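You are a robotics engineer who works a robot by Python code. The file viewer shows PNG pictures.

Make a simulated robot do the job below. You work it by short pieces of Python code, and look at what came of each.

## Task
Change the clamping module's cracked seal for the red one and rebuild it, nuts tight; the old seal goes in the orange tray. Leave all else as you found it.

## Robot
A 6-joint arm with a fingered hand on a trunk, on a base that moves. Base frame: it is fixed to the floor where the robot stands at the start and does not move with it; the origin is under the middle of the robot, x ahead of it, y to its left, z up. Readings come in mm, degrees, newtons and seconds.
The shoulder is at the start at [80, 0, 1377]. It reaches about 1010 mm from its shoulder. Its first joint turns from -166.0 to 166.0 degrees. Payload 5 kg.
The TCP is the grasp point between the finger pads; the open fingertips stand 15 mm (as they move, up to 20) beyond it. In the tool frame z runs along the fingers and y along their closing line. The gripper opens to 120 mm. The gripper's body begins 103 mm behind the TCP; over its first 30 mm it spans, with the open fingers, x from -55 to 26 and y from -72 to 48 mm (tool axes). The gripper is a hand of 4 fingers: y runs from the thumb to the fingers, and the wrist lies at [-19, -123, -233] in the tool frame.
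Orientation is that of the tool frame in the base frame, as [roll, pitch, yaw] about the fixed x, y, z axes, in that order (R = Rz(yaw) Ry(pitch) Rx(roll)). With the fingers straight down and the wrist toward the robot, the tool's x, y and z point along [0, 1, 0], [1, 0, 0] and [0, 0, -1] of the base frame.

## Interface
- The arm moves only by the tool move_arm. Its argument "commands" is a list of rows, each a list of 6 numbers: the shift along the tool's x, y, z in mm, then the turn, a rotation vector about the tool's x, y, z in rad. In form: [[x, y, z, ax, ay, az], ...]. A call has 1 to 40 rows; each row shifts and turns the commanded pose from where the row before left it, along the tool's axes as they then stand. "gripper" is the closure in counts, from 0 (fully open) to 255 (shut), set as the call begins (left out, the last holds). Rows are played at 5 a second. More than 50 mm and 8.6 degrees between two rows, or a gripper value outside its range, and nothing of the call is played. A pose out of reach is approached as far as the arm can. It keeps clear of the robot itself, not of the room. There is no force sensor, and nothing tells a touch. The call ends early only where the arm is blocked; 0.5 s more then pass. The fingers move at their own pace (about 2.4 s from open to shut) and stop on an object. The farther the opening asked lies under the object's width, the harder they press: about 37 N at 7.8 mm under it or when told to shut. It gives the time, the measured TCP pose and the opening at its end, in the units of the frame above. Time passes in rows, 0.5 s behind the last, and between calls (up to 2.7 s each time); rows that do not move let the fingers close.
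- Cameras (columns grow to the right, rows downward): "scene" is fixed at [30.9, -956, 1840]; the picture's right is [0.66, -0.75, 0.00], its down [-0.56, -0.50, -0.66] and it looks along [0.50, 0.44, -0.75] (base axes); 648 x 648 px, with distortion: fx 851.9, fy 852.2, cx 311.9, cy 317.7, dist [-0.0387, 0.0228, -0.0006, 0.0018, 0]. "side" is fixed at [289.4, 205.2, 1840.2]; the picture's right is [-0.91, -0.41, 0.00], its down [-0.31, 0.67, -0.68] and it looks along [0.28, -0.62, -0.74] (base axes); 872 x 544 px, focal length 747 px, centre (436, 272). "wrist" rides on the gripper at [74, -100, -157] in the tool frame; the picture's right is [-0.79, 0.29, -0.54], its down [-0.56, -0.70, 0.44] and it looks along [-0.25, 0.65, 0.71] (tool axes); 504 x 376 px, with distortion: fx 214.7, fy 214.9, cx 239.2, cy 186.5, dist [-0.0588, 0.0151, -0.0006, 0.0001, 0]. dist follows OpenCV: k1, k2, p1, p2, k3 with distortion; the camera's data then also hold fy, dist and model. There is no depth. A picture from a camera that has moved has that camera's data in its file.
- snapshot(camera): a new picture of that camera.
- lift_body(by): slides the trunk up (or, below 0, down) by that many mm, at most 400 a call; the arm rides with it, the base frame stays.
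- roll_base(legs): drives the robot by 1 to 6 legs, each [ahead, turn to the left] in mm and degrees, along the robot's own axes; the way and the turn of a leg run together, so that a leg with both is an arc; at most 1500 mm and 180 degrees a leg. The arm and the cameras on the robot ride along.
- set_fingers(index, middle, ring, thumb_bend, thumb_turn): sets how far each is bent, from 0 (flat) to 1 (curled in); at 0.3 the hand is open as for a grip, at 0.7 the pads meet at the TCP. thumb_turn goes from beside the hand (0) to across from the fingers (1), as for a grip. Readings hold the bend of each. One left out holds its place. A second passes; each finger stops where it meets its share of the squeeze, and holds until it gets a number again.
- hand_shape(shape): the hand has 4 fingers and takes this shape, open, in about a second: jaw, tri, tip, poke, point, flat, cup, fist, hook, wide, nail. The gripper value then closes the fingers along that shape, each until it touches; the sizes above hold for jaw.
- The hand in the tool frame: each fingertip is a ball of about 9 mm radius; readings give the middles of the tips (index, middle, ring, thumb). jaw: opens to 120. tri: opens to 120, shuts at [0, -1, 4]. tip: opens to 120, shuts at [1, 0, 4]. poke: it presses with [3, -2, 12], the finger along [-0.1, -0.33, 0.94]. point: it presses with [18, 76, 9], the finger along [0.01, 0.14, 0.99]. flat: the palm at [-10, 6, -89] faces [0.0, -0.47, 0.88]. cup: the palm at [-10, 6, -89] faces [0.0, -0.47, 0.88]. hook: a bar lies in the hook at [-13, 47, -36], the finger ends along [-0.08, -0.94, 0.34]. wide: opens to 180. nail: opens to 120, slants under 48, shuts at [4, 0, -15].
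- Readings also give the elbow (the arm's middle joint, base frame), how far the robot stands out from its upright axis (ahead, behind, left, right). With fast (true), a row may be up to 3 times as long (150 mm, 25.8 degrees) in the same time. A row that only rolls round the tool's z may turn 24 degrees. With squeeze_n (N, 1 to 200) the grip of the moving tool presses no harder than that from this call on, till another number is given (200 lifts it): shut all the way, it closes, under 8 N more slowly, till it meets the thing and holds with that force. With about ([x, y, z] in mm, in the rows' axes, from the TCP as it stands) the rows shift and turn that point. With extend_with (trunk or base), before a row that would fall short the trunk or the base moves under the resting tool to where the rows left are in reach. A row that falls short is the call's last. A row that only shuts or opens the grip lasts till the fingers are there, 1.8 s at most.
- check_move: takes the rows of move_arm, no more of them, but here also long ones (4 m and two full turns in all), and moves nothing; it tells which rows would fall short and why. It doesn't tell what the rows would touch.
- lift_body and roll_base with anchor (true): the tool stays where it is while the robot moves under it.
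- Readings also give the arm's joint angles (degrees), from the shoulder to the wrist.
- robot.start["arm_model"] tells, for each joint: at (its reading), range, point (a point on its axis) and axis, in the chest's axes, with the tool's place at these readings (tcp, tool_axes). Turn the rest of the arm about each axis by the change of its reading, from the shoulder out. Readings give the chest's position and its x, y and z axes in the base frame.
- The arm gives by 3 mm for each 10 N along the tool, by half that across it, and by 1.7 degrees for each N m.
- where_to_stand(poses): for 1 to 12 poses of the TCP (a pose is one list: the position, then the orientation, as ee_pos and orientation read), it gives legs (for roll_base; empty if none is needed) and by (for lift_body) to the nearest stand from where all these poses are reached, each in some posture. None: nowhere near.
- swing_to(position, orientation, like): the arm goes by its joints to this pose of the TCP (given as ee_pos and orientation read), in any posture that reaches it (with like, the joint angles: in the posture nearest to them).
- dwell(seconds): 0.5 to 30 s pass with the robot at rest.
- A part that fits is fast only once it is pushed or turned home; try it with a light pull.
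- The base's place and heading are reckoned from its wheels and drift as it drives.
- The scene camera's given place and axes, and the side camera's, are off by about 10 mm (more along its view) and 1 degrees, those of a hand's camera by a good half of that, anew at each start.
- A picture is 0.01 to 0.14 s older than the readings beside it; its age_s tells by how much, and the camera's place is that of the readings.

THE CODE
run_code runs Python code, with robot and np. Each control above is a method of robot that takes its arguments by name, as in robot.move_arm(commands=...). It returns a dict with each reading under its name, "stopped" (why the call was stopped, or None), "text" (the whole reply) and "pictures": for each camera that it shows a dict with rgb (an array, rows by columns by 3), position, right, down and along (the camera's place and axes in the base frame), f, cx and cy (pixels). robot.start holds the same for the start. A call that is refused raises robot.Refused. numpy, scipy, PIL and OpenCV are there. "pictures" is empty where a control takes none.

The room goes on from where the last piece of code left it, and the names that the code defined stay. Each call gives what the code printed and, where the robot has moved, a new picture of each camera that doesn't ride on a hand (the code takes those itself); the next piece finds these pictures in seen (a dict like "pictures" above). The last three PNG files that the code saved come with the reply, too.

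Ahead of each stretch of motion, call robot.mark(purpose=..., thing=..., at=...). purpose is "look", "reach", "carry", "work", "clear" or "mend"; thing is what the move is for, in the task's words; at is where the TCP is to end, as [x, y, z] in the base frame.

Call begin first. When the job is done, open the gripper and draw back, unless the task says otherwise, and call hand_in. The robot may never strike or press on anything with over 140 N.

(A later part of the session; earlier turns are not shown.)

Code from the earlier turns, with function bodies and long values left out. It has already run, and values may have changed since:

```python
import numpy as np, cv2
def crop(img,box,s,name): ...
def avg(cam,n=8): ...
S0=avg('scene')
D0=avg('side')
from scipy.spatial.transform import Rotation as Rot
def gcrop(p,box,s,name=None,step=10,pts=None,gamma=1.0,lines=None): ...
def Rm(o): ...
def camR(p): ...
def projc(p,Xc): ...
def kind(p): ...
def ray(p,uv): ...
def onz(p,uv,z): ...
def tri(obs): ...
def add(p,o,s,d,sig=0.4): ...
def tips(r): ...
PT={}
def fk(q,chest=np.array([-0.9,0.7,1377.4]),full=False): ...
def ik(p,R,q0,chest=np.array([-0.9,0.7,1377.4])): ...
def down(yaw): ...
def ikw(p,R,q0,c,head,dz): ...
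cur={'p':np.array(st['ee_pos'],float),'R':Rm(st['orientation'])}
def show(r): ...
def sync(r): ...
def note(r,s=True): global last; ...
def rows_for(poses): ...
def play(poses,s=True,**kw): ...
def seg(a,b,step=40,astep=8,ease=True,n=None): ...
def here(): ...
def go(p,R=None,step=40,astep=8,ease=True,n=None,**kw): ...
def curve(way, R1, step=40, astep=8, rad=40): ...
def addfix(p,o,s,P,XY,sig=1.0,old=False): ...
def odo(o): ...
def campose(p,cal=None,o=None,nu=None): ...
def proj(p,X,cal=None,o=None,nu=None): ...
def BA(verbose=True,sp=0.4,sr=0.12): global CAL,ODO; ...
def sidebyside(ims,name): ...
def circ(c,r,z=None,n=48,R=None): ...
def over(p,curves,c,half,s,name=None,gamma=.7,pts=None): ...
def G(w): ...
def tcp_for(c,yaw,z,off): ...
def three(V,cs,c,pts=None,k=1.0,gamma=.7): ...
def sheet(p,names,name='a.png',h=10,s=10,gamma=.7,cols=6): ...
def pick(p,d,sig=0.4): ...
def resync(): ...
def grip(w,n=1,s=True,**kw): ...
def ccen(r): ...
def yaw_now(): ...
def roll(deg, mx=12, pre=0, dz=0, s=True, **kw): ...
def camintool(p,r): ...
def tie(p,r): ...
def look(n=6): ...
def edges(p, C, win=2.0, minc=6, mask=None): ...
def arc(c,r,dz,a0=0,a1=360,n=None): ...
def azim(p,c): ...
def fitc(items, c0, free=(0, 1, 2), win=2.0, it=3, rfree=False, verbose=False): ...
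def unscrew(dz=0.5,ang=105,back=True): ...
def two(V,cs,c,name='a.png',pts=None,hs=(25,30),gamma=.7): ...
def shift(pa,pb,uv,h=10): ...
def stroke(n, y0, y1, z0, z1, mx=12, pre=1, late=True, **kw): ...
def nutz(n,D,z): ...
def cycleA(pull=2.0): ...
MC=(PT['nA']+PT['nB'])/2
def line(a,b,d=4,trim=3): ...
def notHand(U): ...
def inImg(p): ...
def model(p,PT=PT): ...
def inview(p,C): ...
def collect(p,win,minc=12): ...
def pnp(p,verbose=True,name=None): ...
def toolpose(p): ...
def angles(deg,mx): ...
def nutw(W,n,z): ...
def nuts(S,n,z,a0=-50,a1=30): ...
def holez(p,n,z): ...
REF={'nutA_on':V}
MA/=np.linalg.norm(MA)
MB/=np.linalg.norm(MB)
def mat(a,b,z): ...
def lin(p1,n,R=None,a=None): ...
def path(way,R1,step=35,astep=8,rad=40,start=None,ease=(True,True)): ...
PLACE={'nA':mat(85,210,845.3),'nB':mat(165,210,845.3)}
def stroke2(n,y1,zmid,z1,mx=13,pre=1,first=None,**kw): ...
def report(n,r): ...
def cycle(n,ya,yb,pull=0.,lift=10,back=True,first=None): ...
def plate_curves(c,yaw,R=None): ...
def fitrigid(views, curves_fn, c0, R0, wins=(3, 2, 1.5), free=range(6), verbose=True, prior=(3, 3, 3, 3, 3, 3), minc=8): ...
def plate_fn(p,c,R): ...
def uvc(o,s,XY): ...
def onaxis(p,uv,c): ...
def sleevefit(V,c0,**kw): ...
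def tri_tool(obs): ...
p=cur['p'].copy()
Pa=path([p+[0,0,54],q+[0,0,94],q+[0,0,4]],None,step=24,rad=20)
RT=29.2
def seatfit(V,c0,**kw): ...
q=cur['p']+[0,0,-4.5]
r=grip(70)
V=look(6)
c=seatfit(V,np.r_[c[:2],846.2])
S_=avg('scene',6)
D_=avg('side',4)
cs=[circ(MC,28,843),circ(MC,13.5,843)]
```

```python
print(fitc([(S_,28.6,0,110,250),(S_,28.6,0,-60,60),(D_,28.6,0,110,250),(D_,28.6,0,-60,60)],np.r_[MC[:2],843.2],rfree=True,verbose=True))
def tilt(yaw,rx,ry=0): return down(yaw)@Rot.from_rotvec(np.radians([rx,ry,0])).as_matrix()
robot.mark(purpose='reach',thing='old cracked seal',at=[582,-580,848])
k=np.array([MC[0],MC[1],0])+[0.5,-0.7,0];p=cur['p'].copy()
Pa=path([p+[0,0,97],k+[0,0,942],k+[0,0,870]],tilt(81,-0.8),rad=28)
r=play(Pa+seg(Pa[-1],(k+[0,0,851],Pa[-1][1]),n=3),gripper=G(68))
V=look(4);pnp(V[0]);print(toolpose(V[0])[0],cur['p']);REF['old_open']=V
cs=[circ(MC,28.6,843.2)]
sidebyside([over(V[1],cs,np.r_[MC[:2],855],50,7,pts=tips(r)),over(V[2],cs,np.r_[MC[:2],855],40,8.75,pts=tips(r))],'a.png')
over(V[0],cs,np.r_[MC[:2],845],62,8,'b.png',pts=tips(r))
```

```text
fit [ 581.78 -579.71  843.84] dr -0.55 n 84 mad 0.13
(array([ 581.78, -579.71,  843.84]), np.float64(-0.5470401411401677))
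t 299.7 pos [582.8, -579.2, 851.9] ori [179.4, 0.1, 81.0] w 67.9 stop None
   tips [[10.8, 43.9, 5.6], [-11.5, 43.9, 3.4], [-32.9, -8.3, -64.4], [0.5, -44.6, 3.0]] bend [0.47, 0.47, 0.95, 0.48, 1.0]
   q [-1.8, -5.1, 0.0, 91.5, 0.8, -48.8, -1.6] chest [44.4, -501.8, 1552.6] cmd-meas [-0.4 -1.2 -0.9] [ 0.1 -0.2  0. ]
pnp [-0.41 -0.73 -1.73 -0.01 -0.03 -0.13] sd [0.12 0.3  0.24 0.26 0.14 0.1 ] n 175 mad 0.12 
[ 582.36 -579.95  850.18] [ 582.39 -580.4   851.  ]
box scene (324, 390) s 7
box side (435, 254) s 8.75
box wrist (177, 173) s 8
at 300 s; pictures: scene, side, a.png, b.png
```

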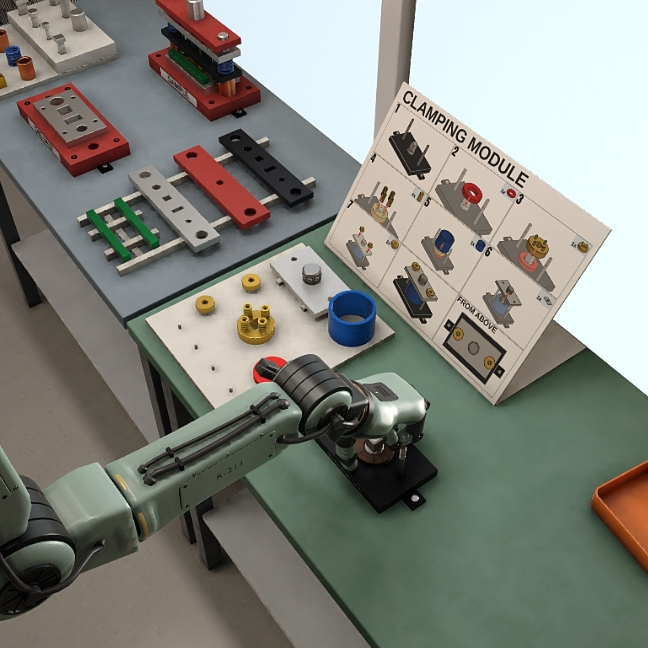

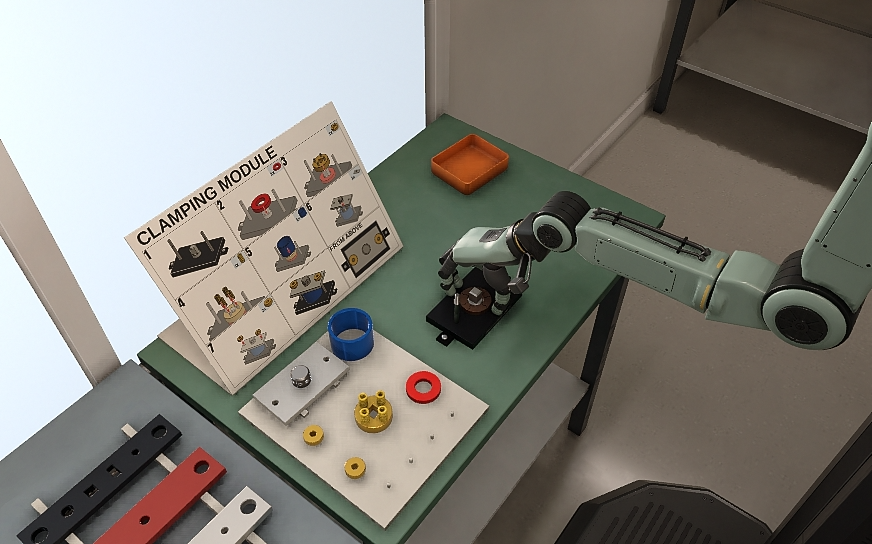

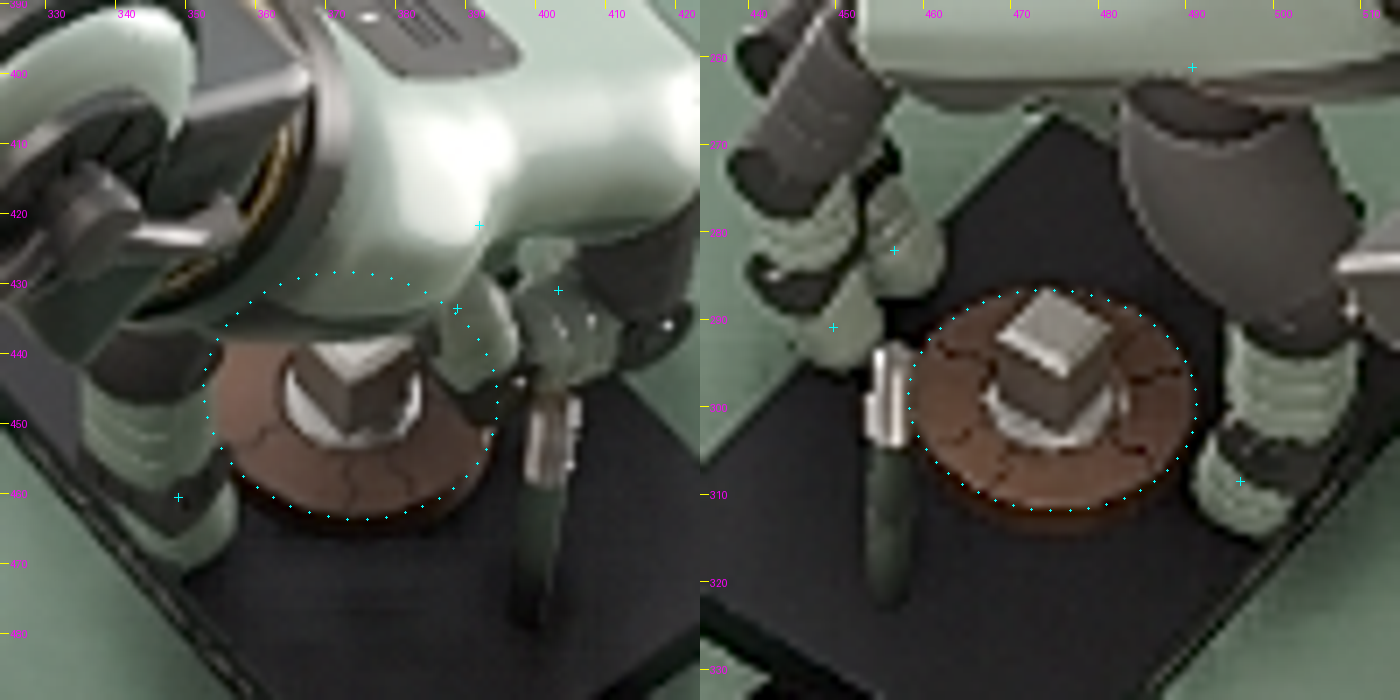

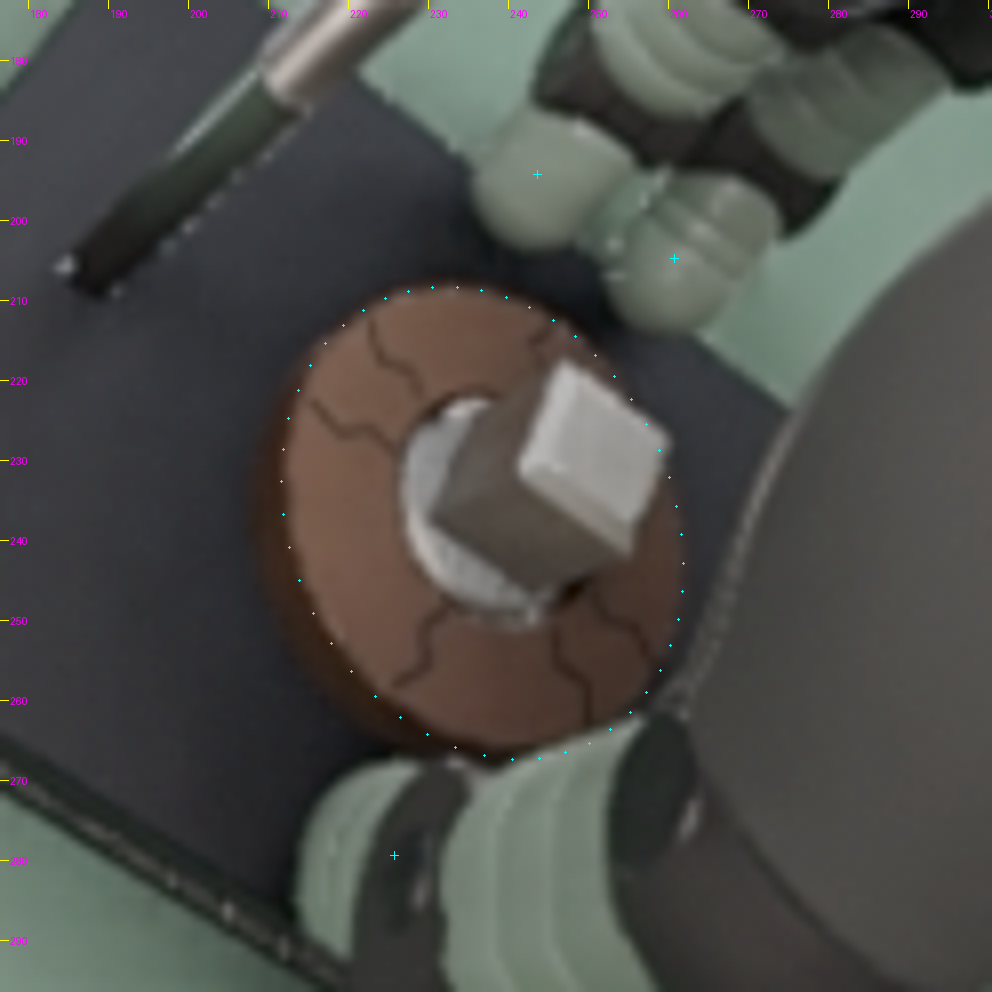

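```python
p=cur['p']+[-0.3,0.2,-3.4]
r=play([(p,cur['R'])],s=False)
r=grip(41,2,squeeze_n=14);print(ccen(r))
V=look(4);pnp(V[0]);print(toolpose(V[0])[0],cur['p']);REF['old_on']=V
robot.mark(purpose='carry',thing='old cracked seal',at=[738,-915,850])
r=play([(p+[0,0,dz],cur['R']) for dz in (2,4.5,7.5,11,15)]);print(ccen(r))
V=look(4);pnp(V[0]);print(toolpose(V[0])[0],cur['p']);REF['old_up']=V
cs=[circ(MC,28.3,843.8+13)]
sidebyside([over(V[1],cs,np.r_[MC[:2],855],50,7,pts=tips(r)),over(V[2],cs,np.r_[MC[:2],855],40,8.75,pts=tips(r))],'a.png')
sidebyside([gcrop(REF['old_on'][0],(190,185,290,285),7,gamma=.7),gcrop(V[0],(190,185,290,285),7,gamma=.7)],'b.png')
```

```text
t 301.4 pos [582.7, -580.2, 852.1] ori [179.5, 0.0, 81.0] w 48.4 stop None
   tips [[10.7, 33.1, 5.1], [-11.4, 31.8, 3.7], [-33.5, -8.7, -70.4], [0.3, -34.1, 3.0]] bend [0.54, 0.55, 0.98, 0.54, 1.0]
   q [-1.8, -5.0, 0.0, 91.2, 0.9, -48.9, -1.6] chest [43.1, -501.6, 1552.6] cmd-meas [-0.6 -0.  -4.5] [-0.  -0.3  0. ]
(array([1.55, 0.11]), np.float64(34.23386664206792))
pnp [-0.82  0.44 -2.97 -0.18 -0.06 -0.17] sd [0.12 0.3  0.25 0.26 0.14 0.1 ] n 175 mad 0.12 
[ 581.84 -579.77  849.18] [ 582.09 -580.2   847.6 ]
t 302.9 pos [582.1, -578.9, 863.7] ori [179.4, 0.2, 81.0] w 46.9 stop None
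   tips [[11.0, 32.0, 5.1], [-11.4, 31.8, 3.7], [-33.1, -5.1, -78.3], [0.3, -34.1, 3.0]] bend [0.54, 0.55, 1.0, 0.55, 1.0]
   q [-2.0, -5.5, 0.0, 93.7, 0.7, -50.6, -1.4] chest [43.4, -502.4, 1553.4] cmd-meas [-0.  -1.3 -1.1] [ 0.2 -0.2  0. ]
(array([ 0.09, -0.15]), np.float64(33.951326155395655))
pnp [-0.4  -0.08 -2.62 -0.18 -0.24 -0.2 ] sd [0.12 0.26 0.25 0.2  0.12 0.08] n 180 mad 0.11 
[ 581.63 -579.    861.15] [ 582.09 -580.2   862.6 ]
box scene (324, 390) s 7
box side (435, 254) s 8.75
at 303 s; pictures: scene, side, a.png, b.png
```

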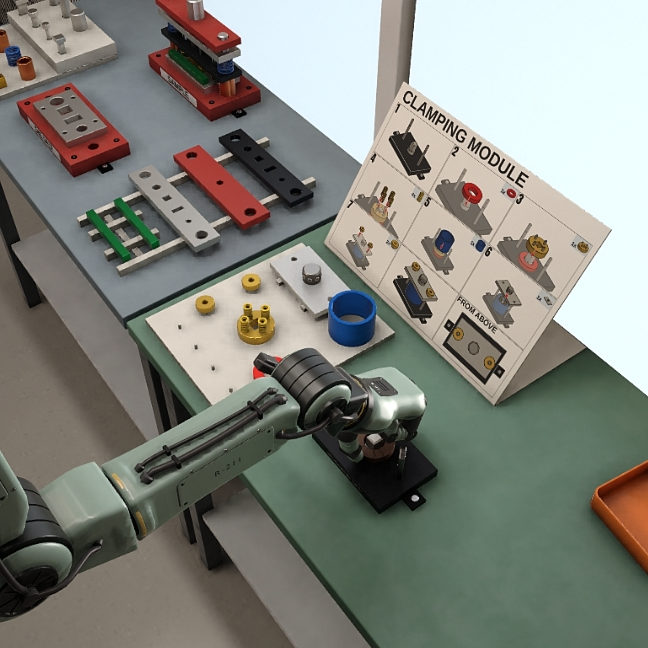

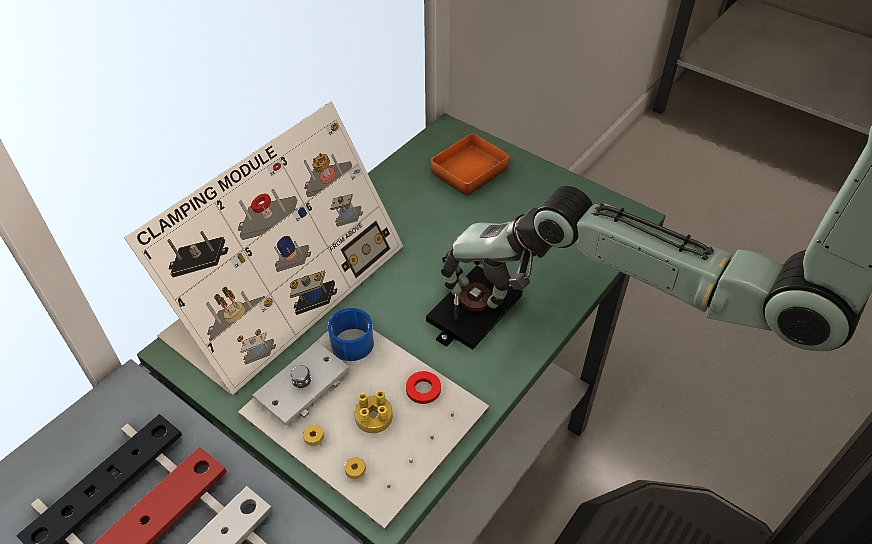

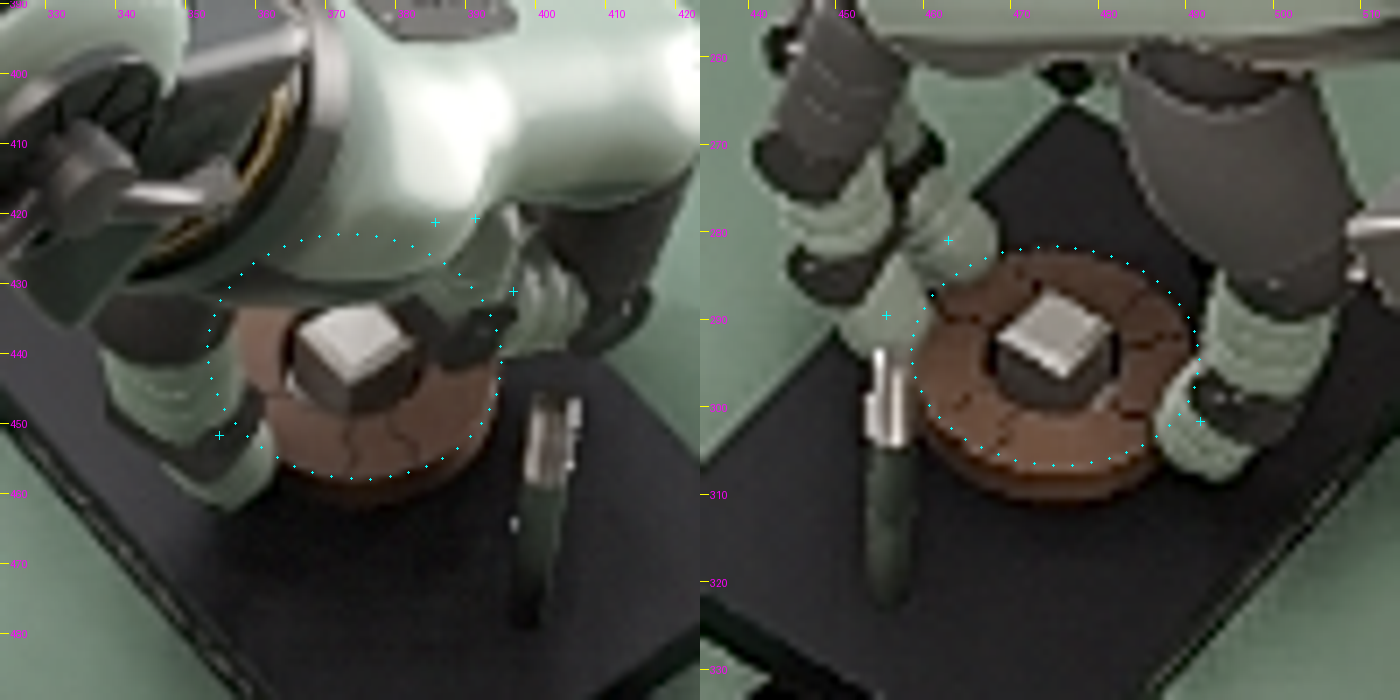

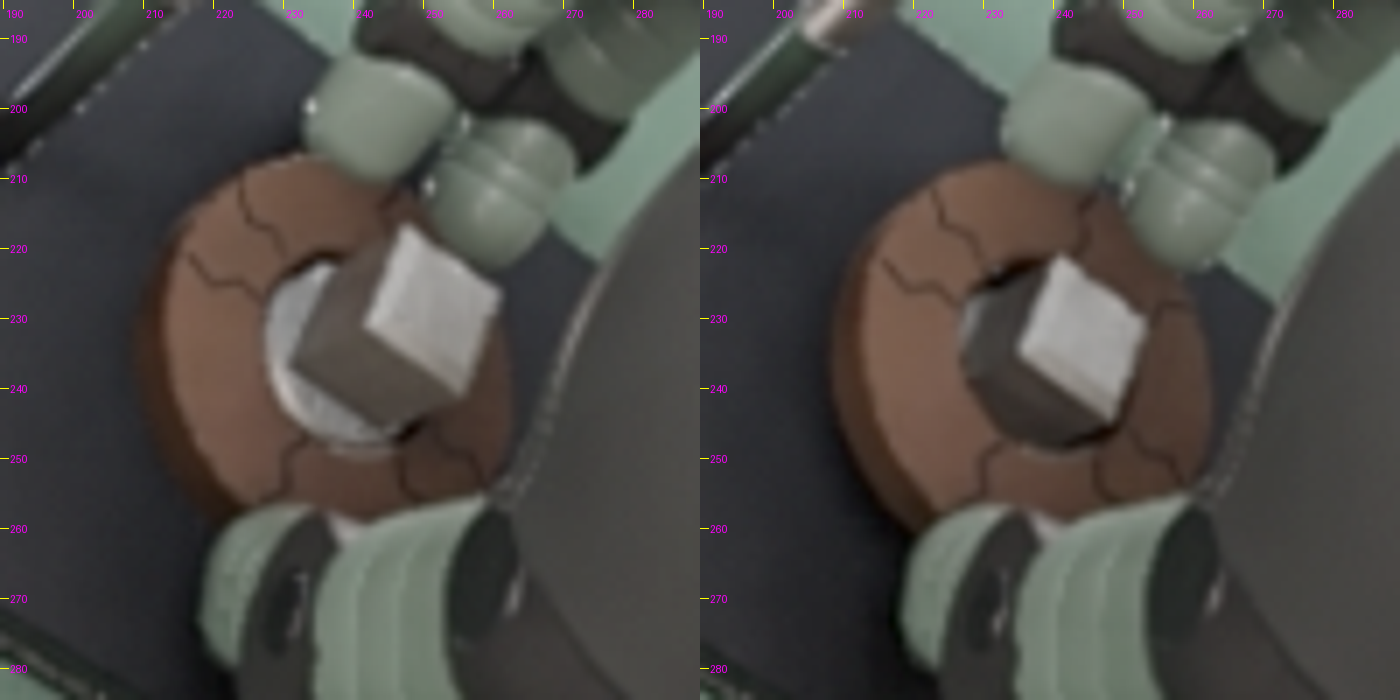

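```python
o=(410,105)
X=tri([(S0,(595,491)),(D0,uvc(o,5,(288,392)))]);print('near corner',X)
zr=848.5
E=[[(125,258),(295,148)],[(335,148),(485,243)],[(487,268),(305,388)],[(272,388),(110,280)]]
for e in E:
    print([(round((onz(D0,uvc(o,5,xy),zr)-PT['M3'])@MA,1),round((onz(D0,uvc(o,5,xy),zr)-PT['M3'])@MB,1)) for xy in e])
```

```text
near corner [ 711.74 -843.18  852.72]
[(np.float64(431.5), np.float64(-409.6)), (np.float64(420.0), np.float64(-512.6))]
[(np.float64(406.6), np.float64(-523.2)), (np.float64(319.6), np.float64(-510.0))]
[(np.float64(309.7), np.float64(-497.1)), (np.float64(324.3), np.float64(-390.1))]
[(np.float64(334.7), np.float64(-381.9)), (np.float64(427.6), np.float64(-394.6))]
at 303 s; pictures: none, as the robot has not moved
```

```python
def on_tool_x(V_,k,uv,x):
    P_,R=toolpose(V_[0]);t,d=ray(V_[k],uv);t=R.T@(t-P_);d=R.T@d;return t+d*(x-t[0])/d[0]
V=REF['old_up'];o=(435,254)
for nm,xy,x in (('DIP',(822-700,266),20),('PIP',(782-700,165),22),('thumb IP',(1222-700,402),11),('thumb MP',(1250-700,285),12)): print(nm,on_tool_x(V,2,uvc(o,8.75,xy),x))
def tray_fn(p,c,R):
    hx,hy=56,65;out=[]
    for a,b in (((hx,-hy+12),(hx,hy-12)),((-hx,-hy+12),(-hx,hy-12)),((-hx+12,hy),(hx-12,hy)),((-hx+12,-hy),(hx-12,-hy))): out.append(line(np.r_[a,0],np.r_[b,0],3,0))
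    return out
tc=np.array([738.7,-919.3,852.7]);tR=Rm([0,0,-20.5])
cs=[tc+L@tR.T for L in tray_fn(None,None,None)]
sidebyside([over(D0,cs,tc,50,8),over(S0,cs,tc+[-30,50,0],40,8)],'a.png')
for y in (10,15,25):
  for z,dz in ((940,176),(845,81)):
    print(y,z,ikw([738,-917,z],down(y),np.array([20,40,0,40,0,-40,0.]),(44,-502),-12.06,dz))
```

```text
DIP [ 20.    42.31 -14.24]
PIP [ 22.    50.92 -40.43]
thumb IP [ 11.   -43.12 -22.92]
thumb MP [ 12.   -46.83 -60.89]
box side (419, 107) s 8
box scene (572, 464) s 8
10 940 (array([ 13.95,  47.13,   0.  ,  26.69, -36.04, -55.79,  69.95]), np.float64(7.437521596694052e-13))
10 845 (array([ 13.95,  47.13,   0.  ,  26.69, -36.04, -55.79,  69.95]), np.float64(7.437521596694052e-13))
15 940 (array([ 14.68,  44.02,   0.  ,  32.89, -33.14, -55.18,  62.29]), np.float64(4.1378454127616575e-13))
15 845 (array([ 14.68,  44.02,   0.  ,  32.89, -33.14, -55.18,  62.29]), np.float64(4.1378454127616575e-13))
25 940 (array([ 16.33,  40.2 ,   0.  ,  40.27, -26.87, -52.51,  47.83]), np.float64(2.0494140904027974e-13))
25 845 (array([ 16.33,  40.2 ,   0.  ,  40.27, -26.87, -52.51,  47.83]), np.float64(2.0494140904027974e-13))
at 303 s; pictures: a.png
```

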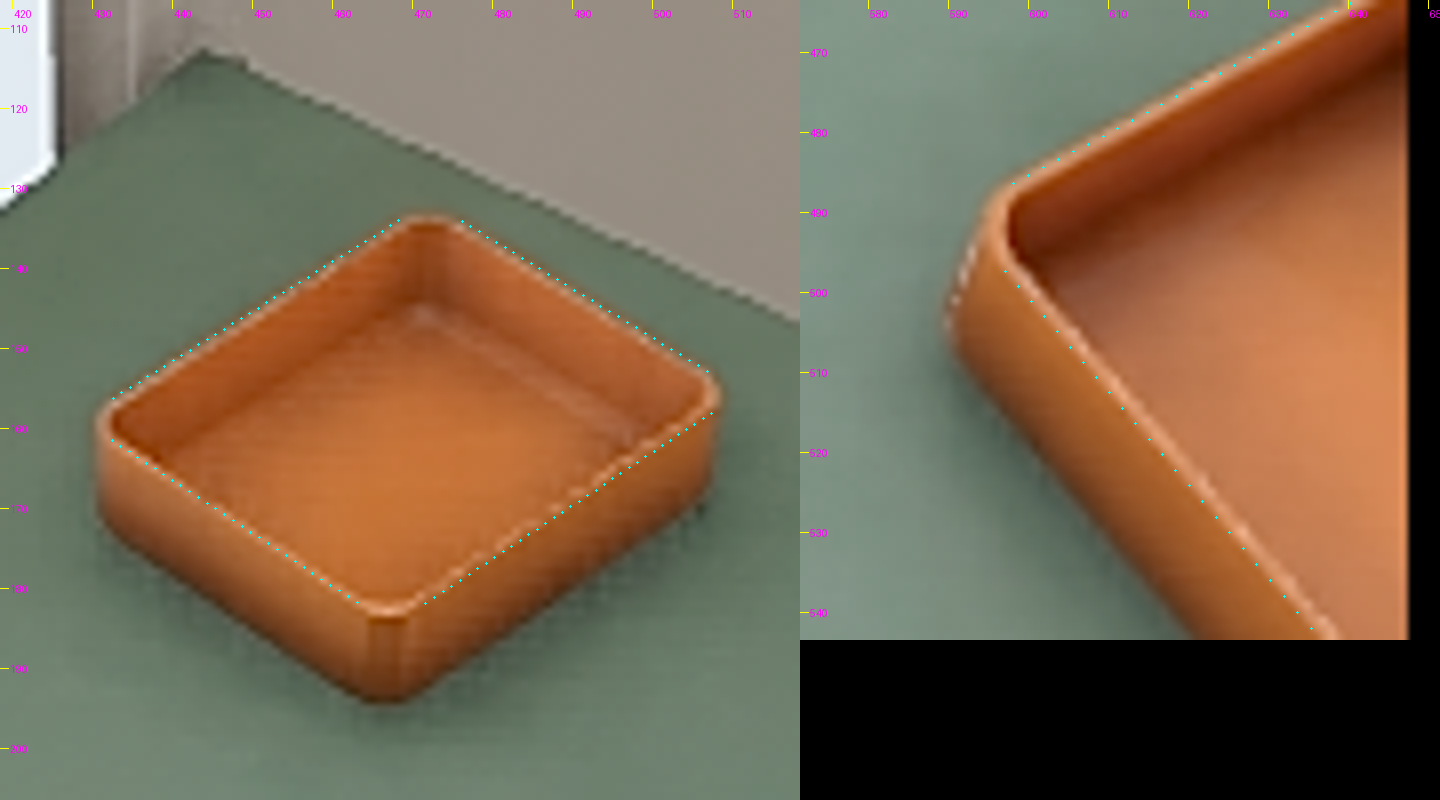

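```python
p=cur['p'].copy();q=np.array([737.3,-914.3,938.])
robot.mark(purpose='carry',thing='old cracked seal',at=[737,-914,841])
Pa=lin(p+[0,0,14],2)+path([[p[0],p[1],950],q],cur['R'],step=35,rad=22,start=(p+[0,0,14],cur['R']))
# turn the hand only once it is above the studs
i0=next(i for i,(P_,_) in enumerate(Pa) if P_[2]>935);R0=cur['R'];rv=Rot.from_matrix(R0.T@tilt(14,-0.8)).as_rotvec();n=len(Pa)-i0
ts=np.arange(1,n+1)/n;ts=0.4*(3*ts**2-2*ts**3)+0.6*ts
Pa=Pa[:i0]+[(Pa[i0+j][0],R0@Rot.from_rotvec(rv*ts[j]).as_matrix()) for j in range(n)]
print(n,np.degrees(np.linalg.norm(rv))*np.diff(np.r_[0,ts]).max())
r=play(Pa);print(ccen(r))
V=look(4)
cs=[tc+L@tR.T for L in tray_fn(None,None,None)]+[circ(q,28.3,825)]
over(V[0],cs,np.r_[q[:2],880],110,4.5,'a.png');over(V[2],cs,np.r_[q[:2],880],60,8,'b.png',pts=tips(r))
```

```text
15 5.356029629629633
t 307.5 pos [735.4, -911.2, 940.5] ori [179.1, 0.0, 13.9] w 46.6 stop None
   tips [[11.0, 32.0, 5.1], [-11.4, 31.8, 3.7], [-33.1, -5.1, -78.3], [0.3, -34.1, 3.0]] bend [0.54, 0.55, 1.0, 0.55, 1.0]
   q [13.9, 42.2, 0.0, 36.1, -34.3, -57.0, 63.7] chest [43.6, -502.4, 1553.4] cmd-meas [ 1.9 -3.1 -2.5] [0.1 0.  0.1]
(array([ 0.09, -0.15]), np.float64(33.951326155395655))
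box wrist (103, 136) s 4.5
box side (410, 88) s 8
at 307 s; pictures: scene, side, a.png, b.png
```

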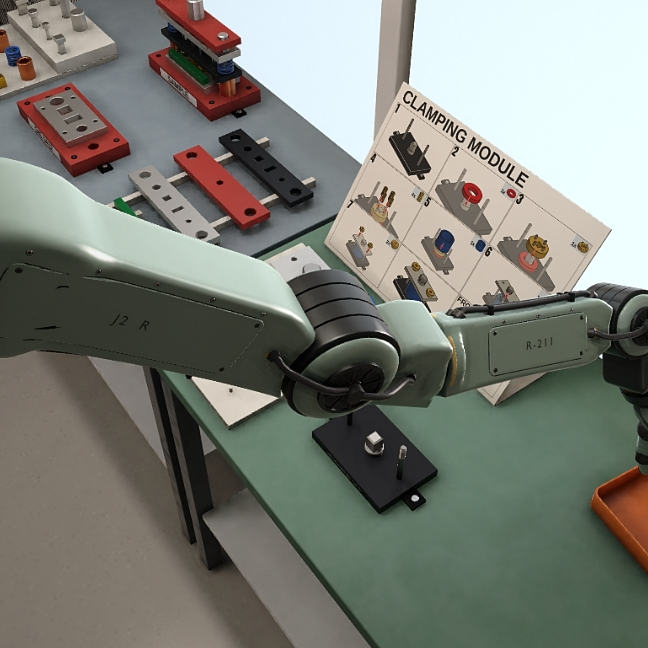

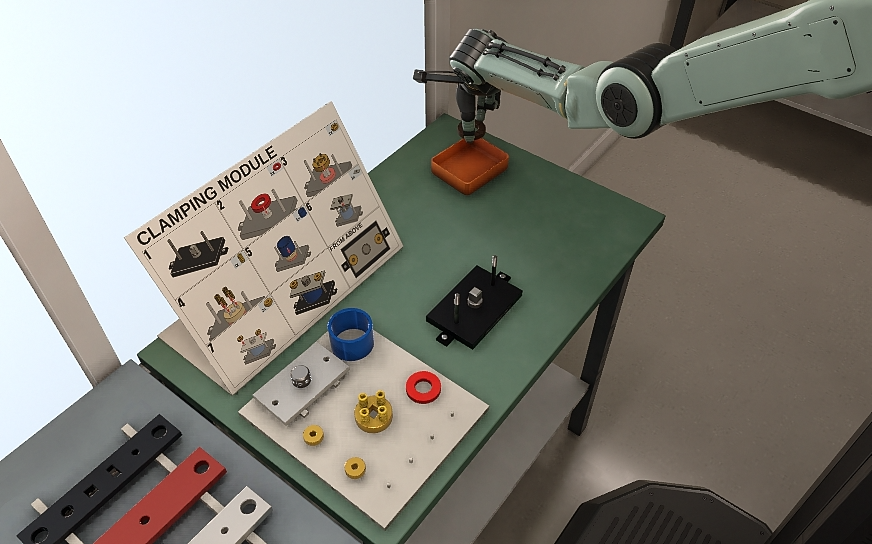

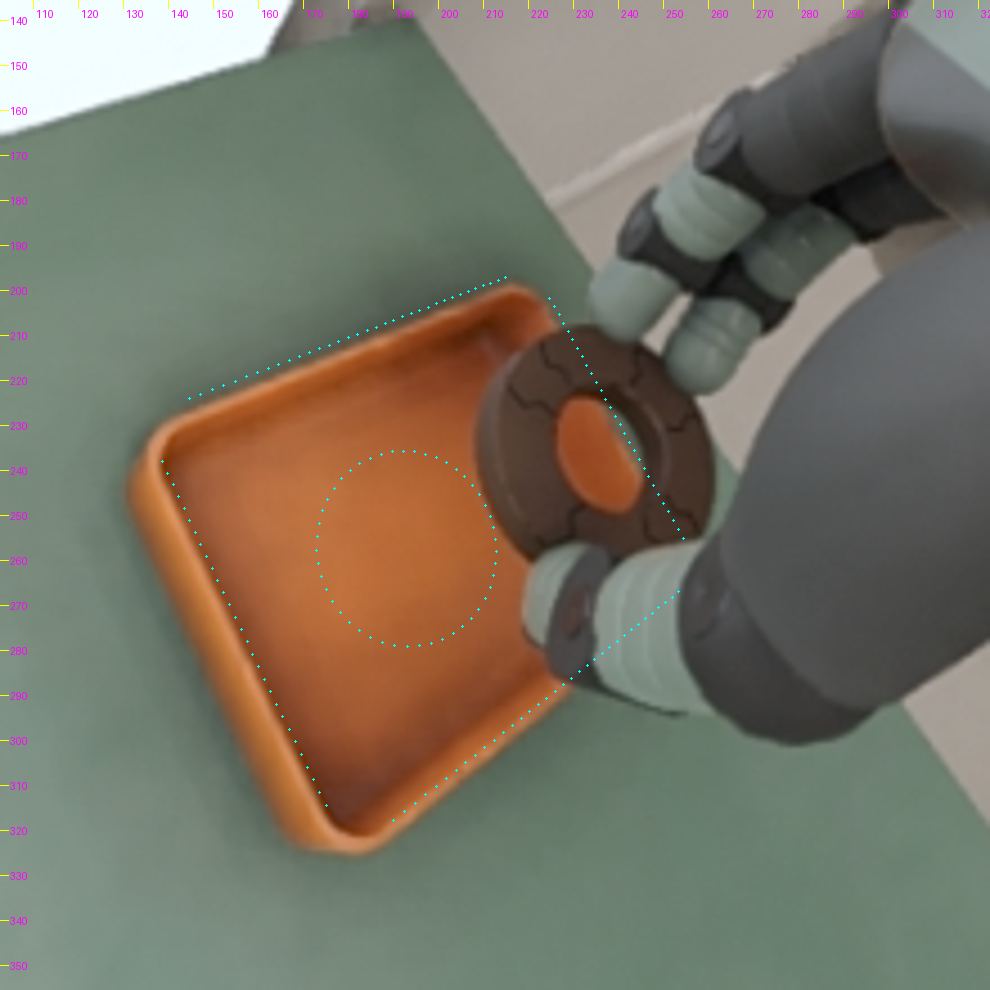

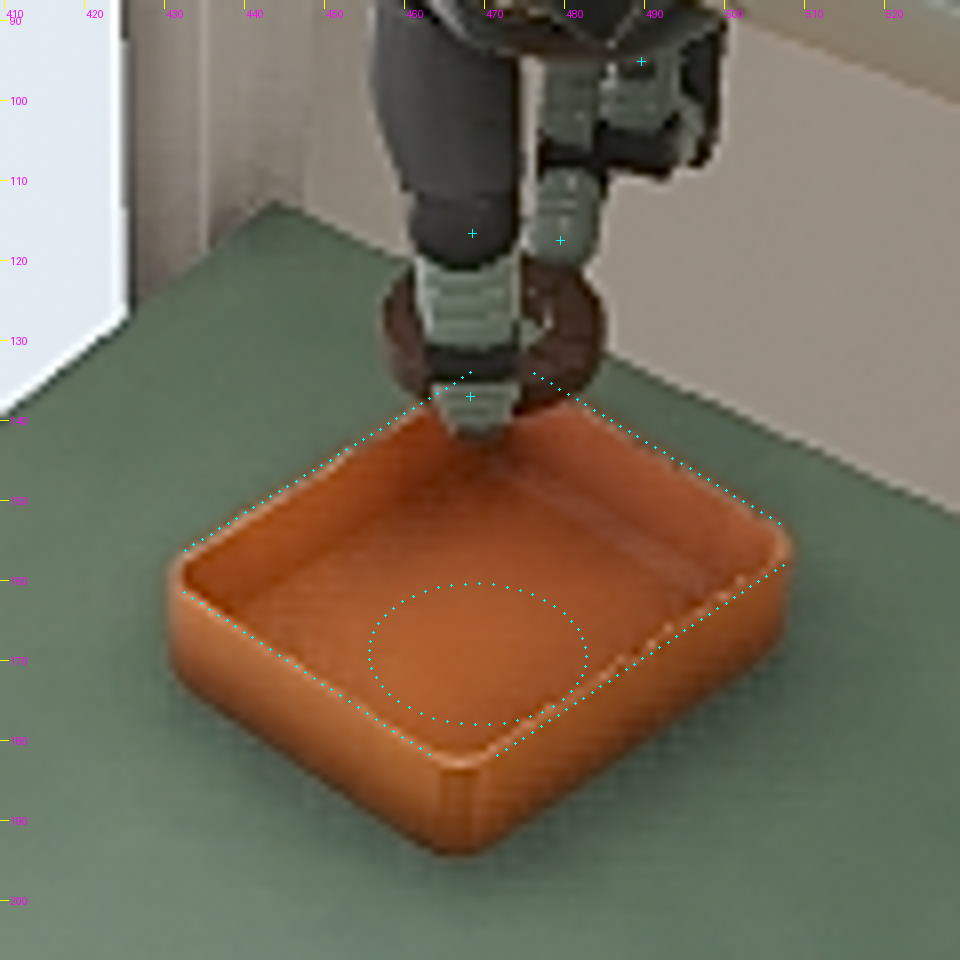

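```python
r=robot.lift_body(by=-97);cur['p']=cur['p']+[0,0,-97];note(r)
V=look(4)
over(V[0],cs,np.r_[q[:2],840],125,4,'a.png');over(V[2],[circ(q,28.3,833)],np.r_[q[:2],860],50,10,'b.png',pts=tips(r))
```

```text
t 309.2 pos [734.3, -911.3, 843.8] ori [179.1, 0.0, 13.9] w 46.6 stop None
   tips [[11.0, 32.0, 5.1], [-11.4, 31.8, 3.7], [-33.1, -5.1, -78.3], [0.3, -34.1, 3.0]] bend [0.54, 0.55, 1.0, 0.55, 1.0]
   q [13.9, 42.6, 0.0, 35.2, -34.5, -56.5, 64.0] chest [45.2, -501.4, 1458.7] cmd-meas [ 3.  -3.  -2.8] [0.1 0.  0.1]
box wrist (114, 105) s 4
box side (419, 106) s 10
at 309 s; pictures: scene, side, a.png, b.png
```

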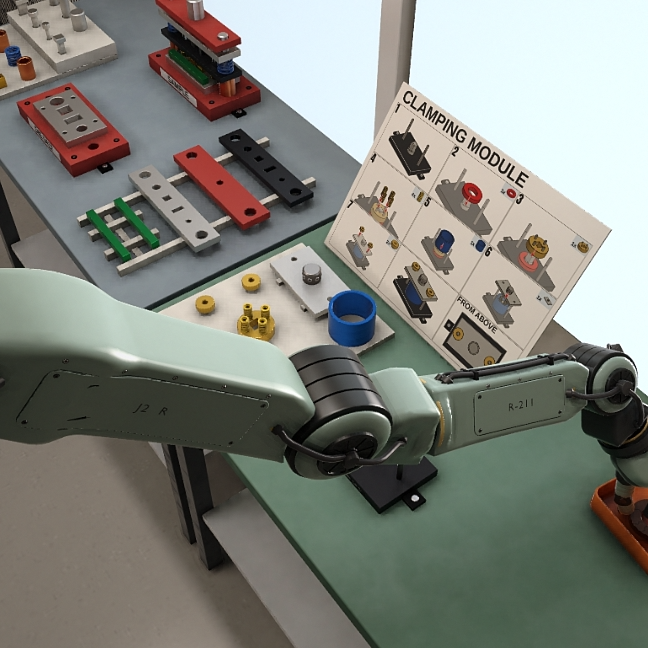

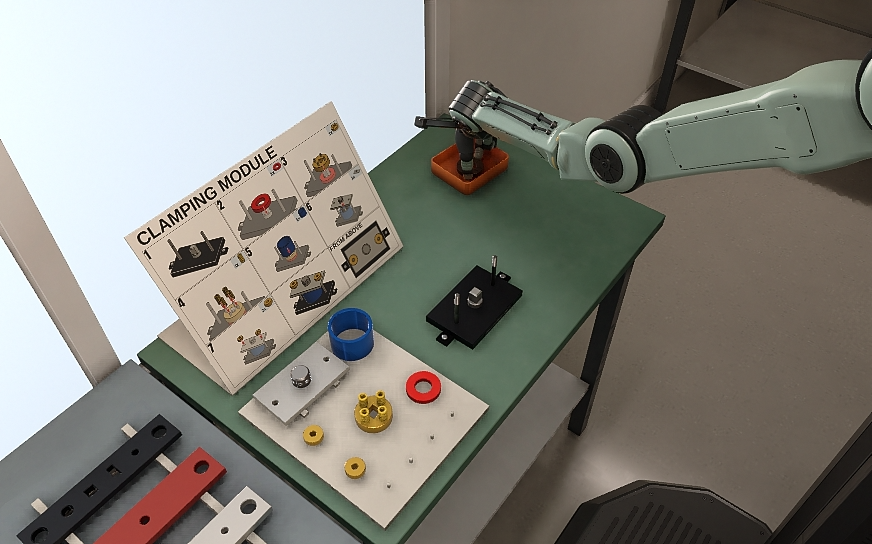

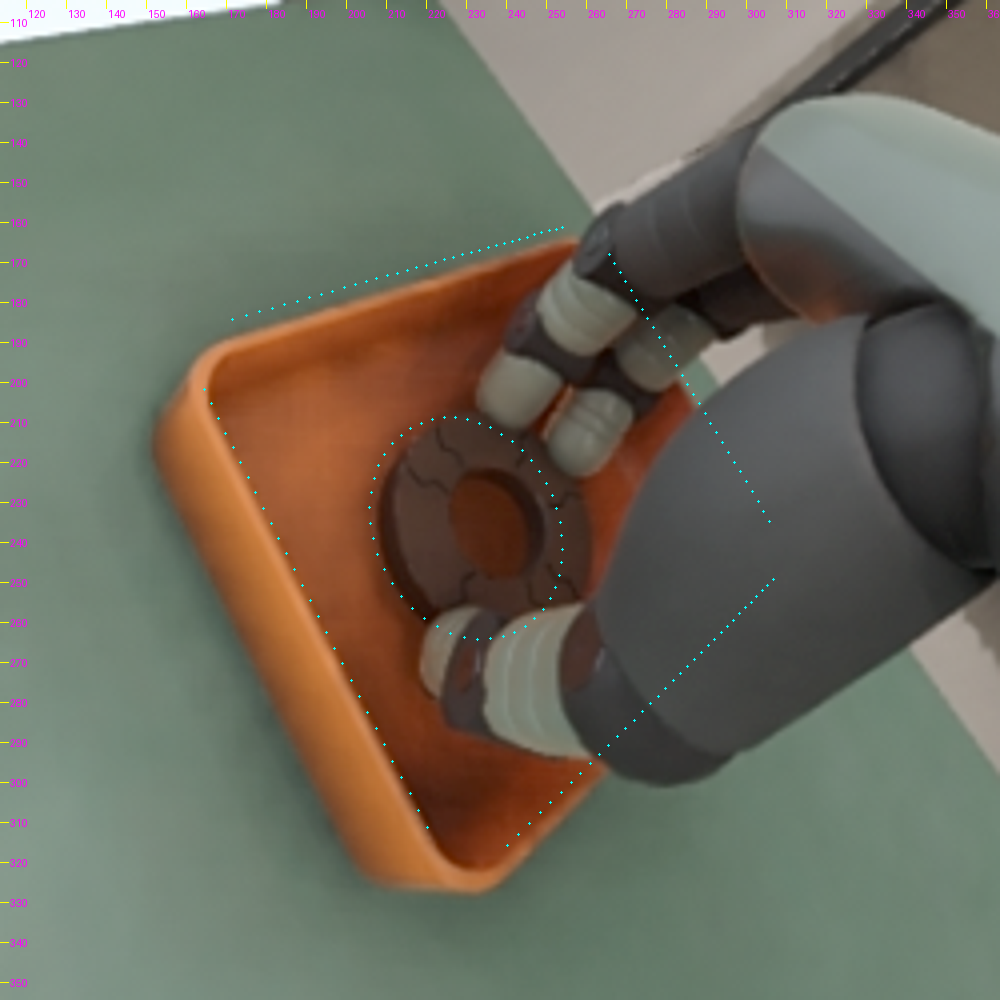

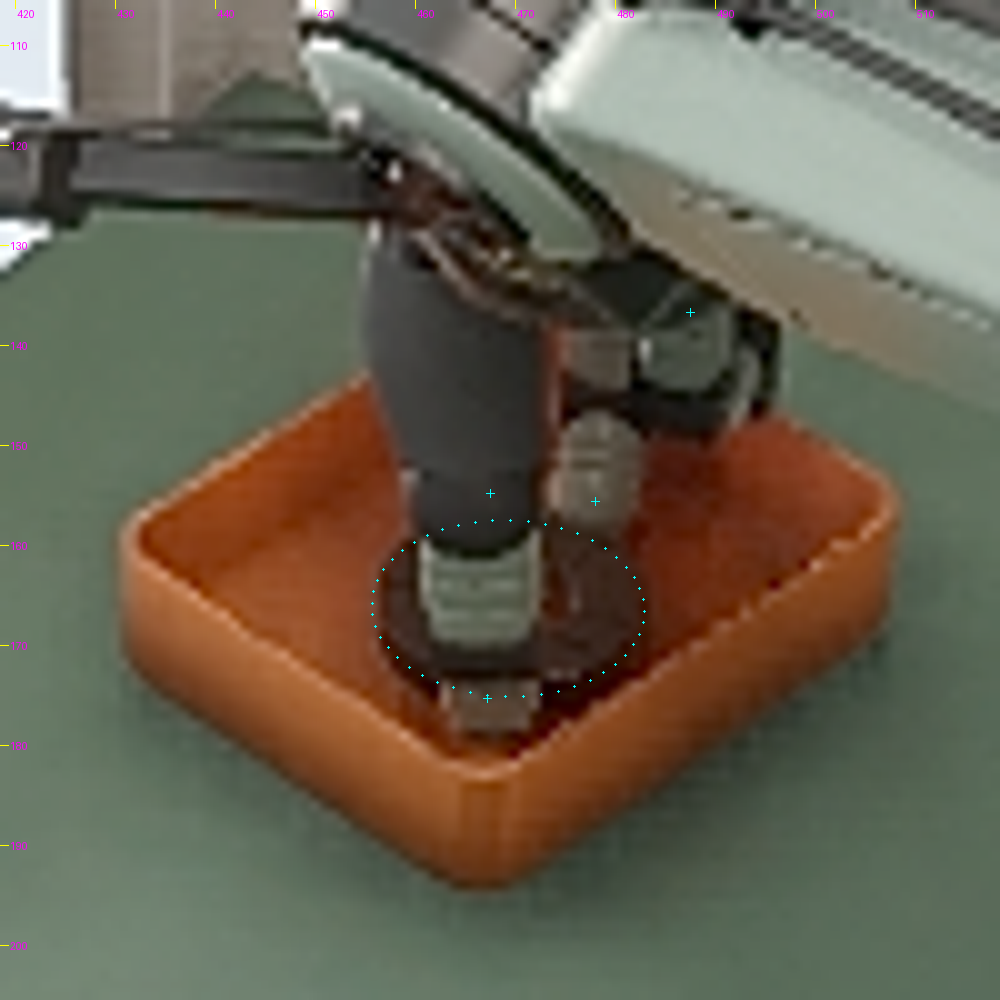

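```python
robot.mark(purpose='clear',thing='old cracked seal',at=[737,-914,938])
r=grip(59)
r=robot.lift_body(by=97);cur['p']=cur['p']+[0,0,97];note(r)
V=look(4);REF['tray']=V
sidebyside([over(V[0],[],np.r_[q[:2],840],87,4),over(V[2],[],np.r_[q[:2],860],50,7)],'a.png')
cs=[circ(MC,12.7,843.8)];S_=V[1];D_=V[2];REF['post']=V
sidebyside([over(S_,cs,np.r_[MC[:2],850],18,19,gamma=.6),over(D_,cs,np.r_[MC[:2],850],15,23,gamma=.6)],'b.png')
```

```text
t 310.7 pos [734.5, -911.5, 843.6] ori [179.1, 0.0, 13.9] w 59.6 stop None
   tips [[11.7, 40.0, 4.8], [-11.7, 37.8, 3.7], [-33.6, -7.3, -66.3], [-0.5, -39.4, 3.3]] bend [0.5, 0.5, 0.96, 0.5, 1.0]
   q [13.9, 42.6, 0.0, 35.1, -34.5, -56.5, 64.1] chest [45.5, -501.6, 1458.6] cmd-meas [ 2.8 -2.8 -2.6] [0.1 0.  0.1]
t 312.5 pos [735.3, -911.3, 940.1] ori [179.1, 0.0, 13.9] w 59.5 stop None
   tips [[11.7, 40.0, 4.8], [-10.6, 39.3, 3.6], [-33.6, -7.3, -66.3], [-0.5, -39.4, 3.3]] bend [0.5, 0.5, 0.95, 0.5, 1.0]
   q [13.9, 42.7, 0.0, 34.9, -34.6, -56.3, 64.2] chest [44.6, -500.8, 1555.1] cmd-meas [ 2.  -3.  -2.1] [0.1 0.  0.1]
box wrist (111, 166) s 4
box side (419, 106) s 7
box scene (355, 424) s 19
box side (459, 281) s 23
at 312 s; pictures: scene, side, a.png, b.png
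```

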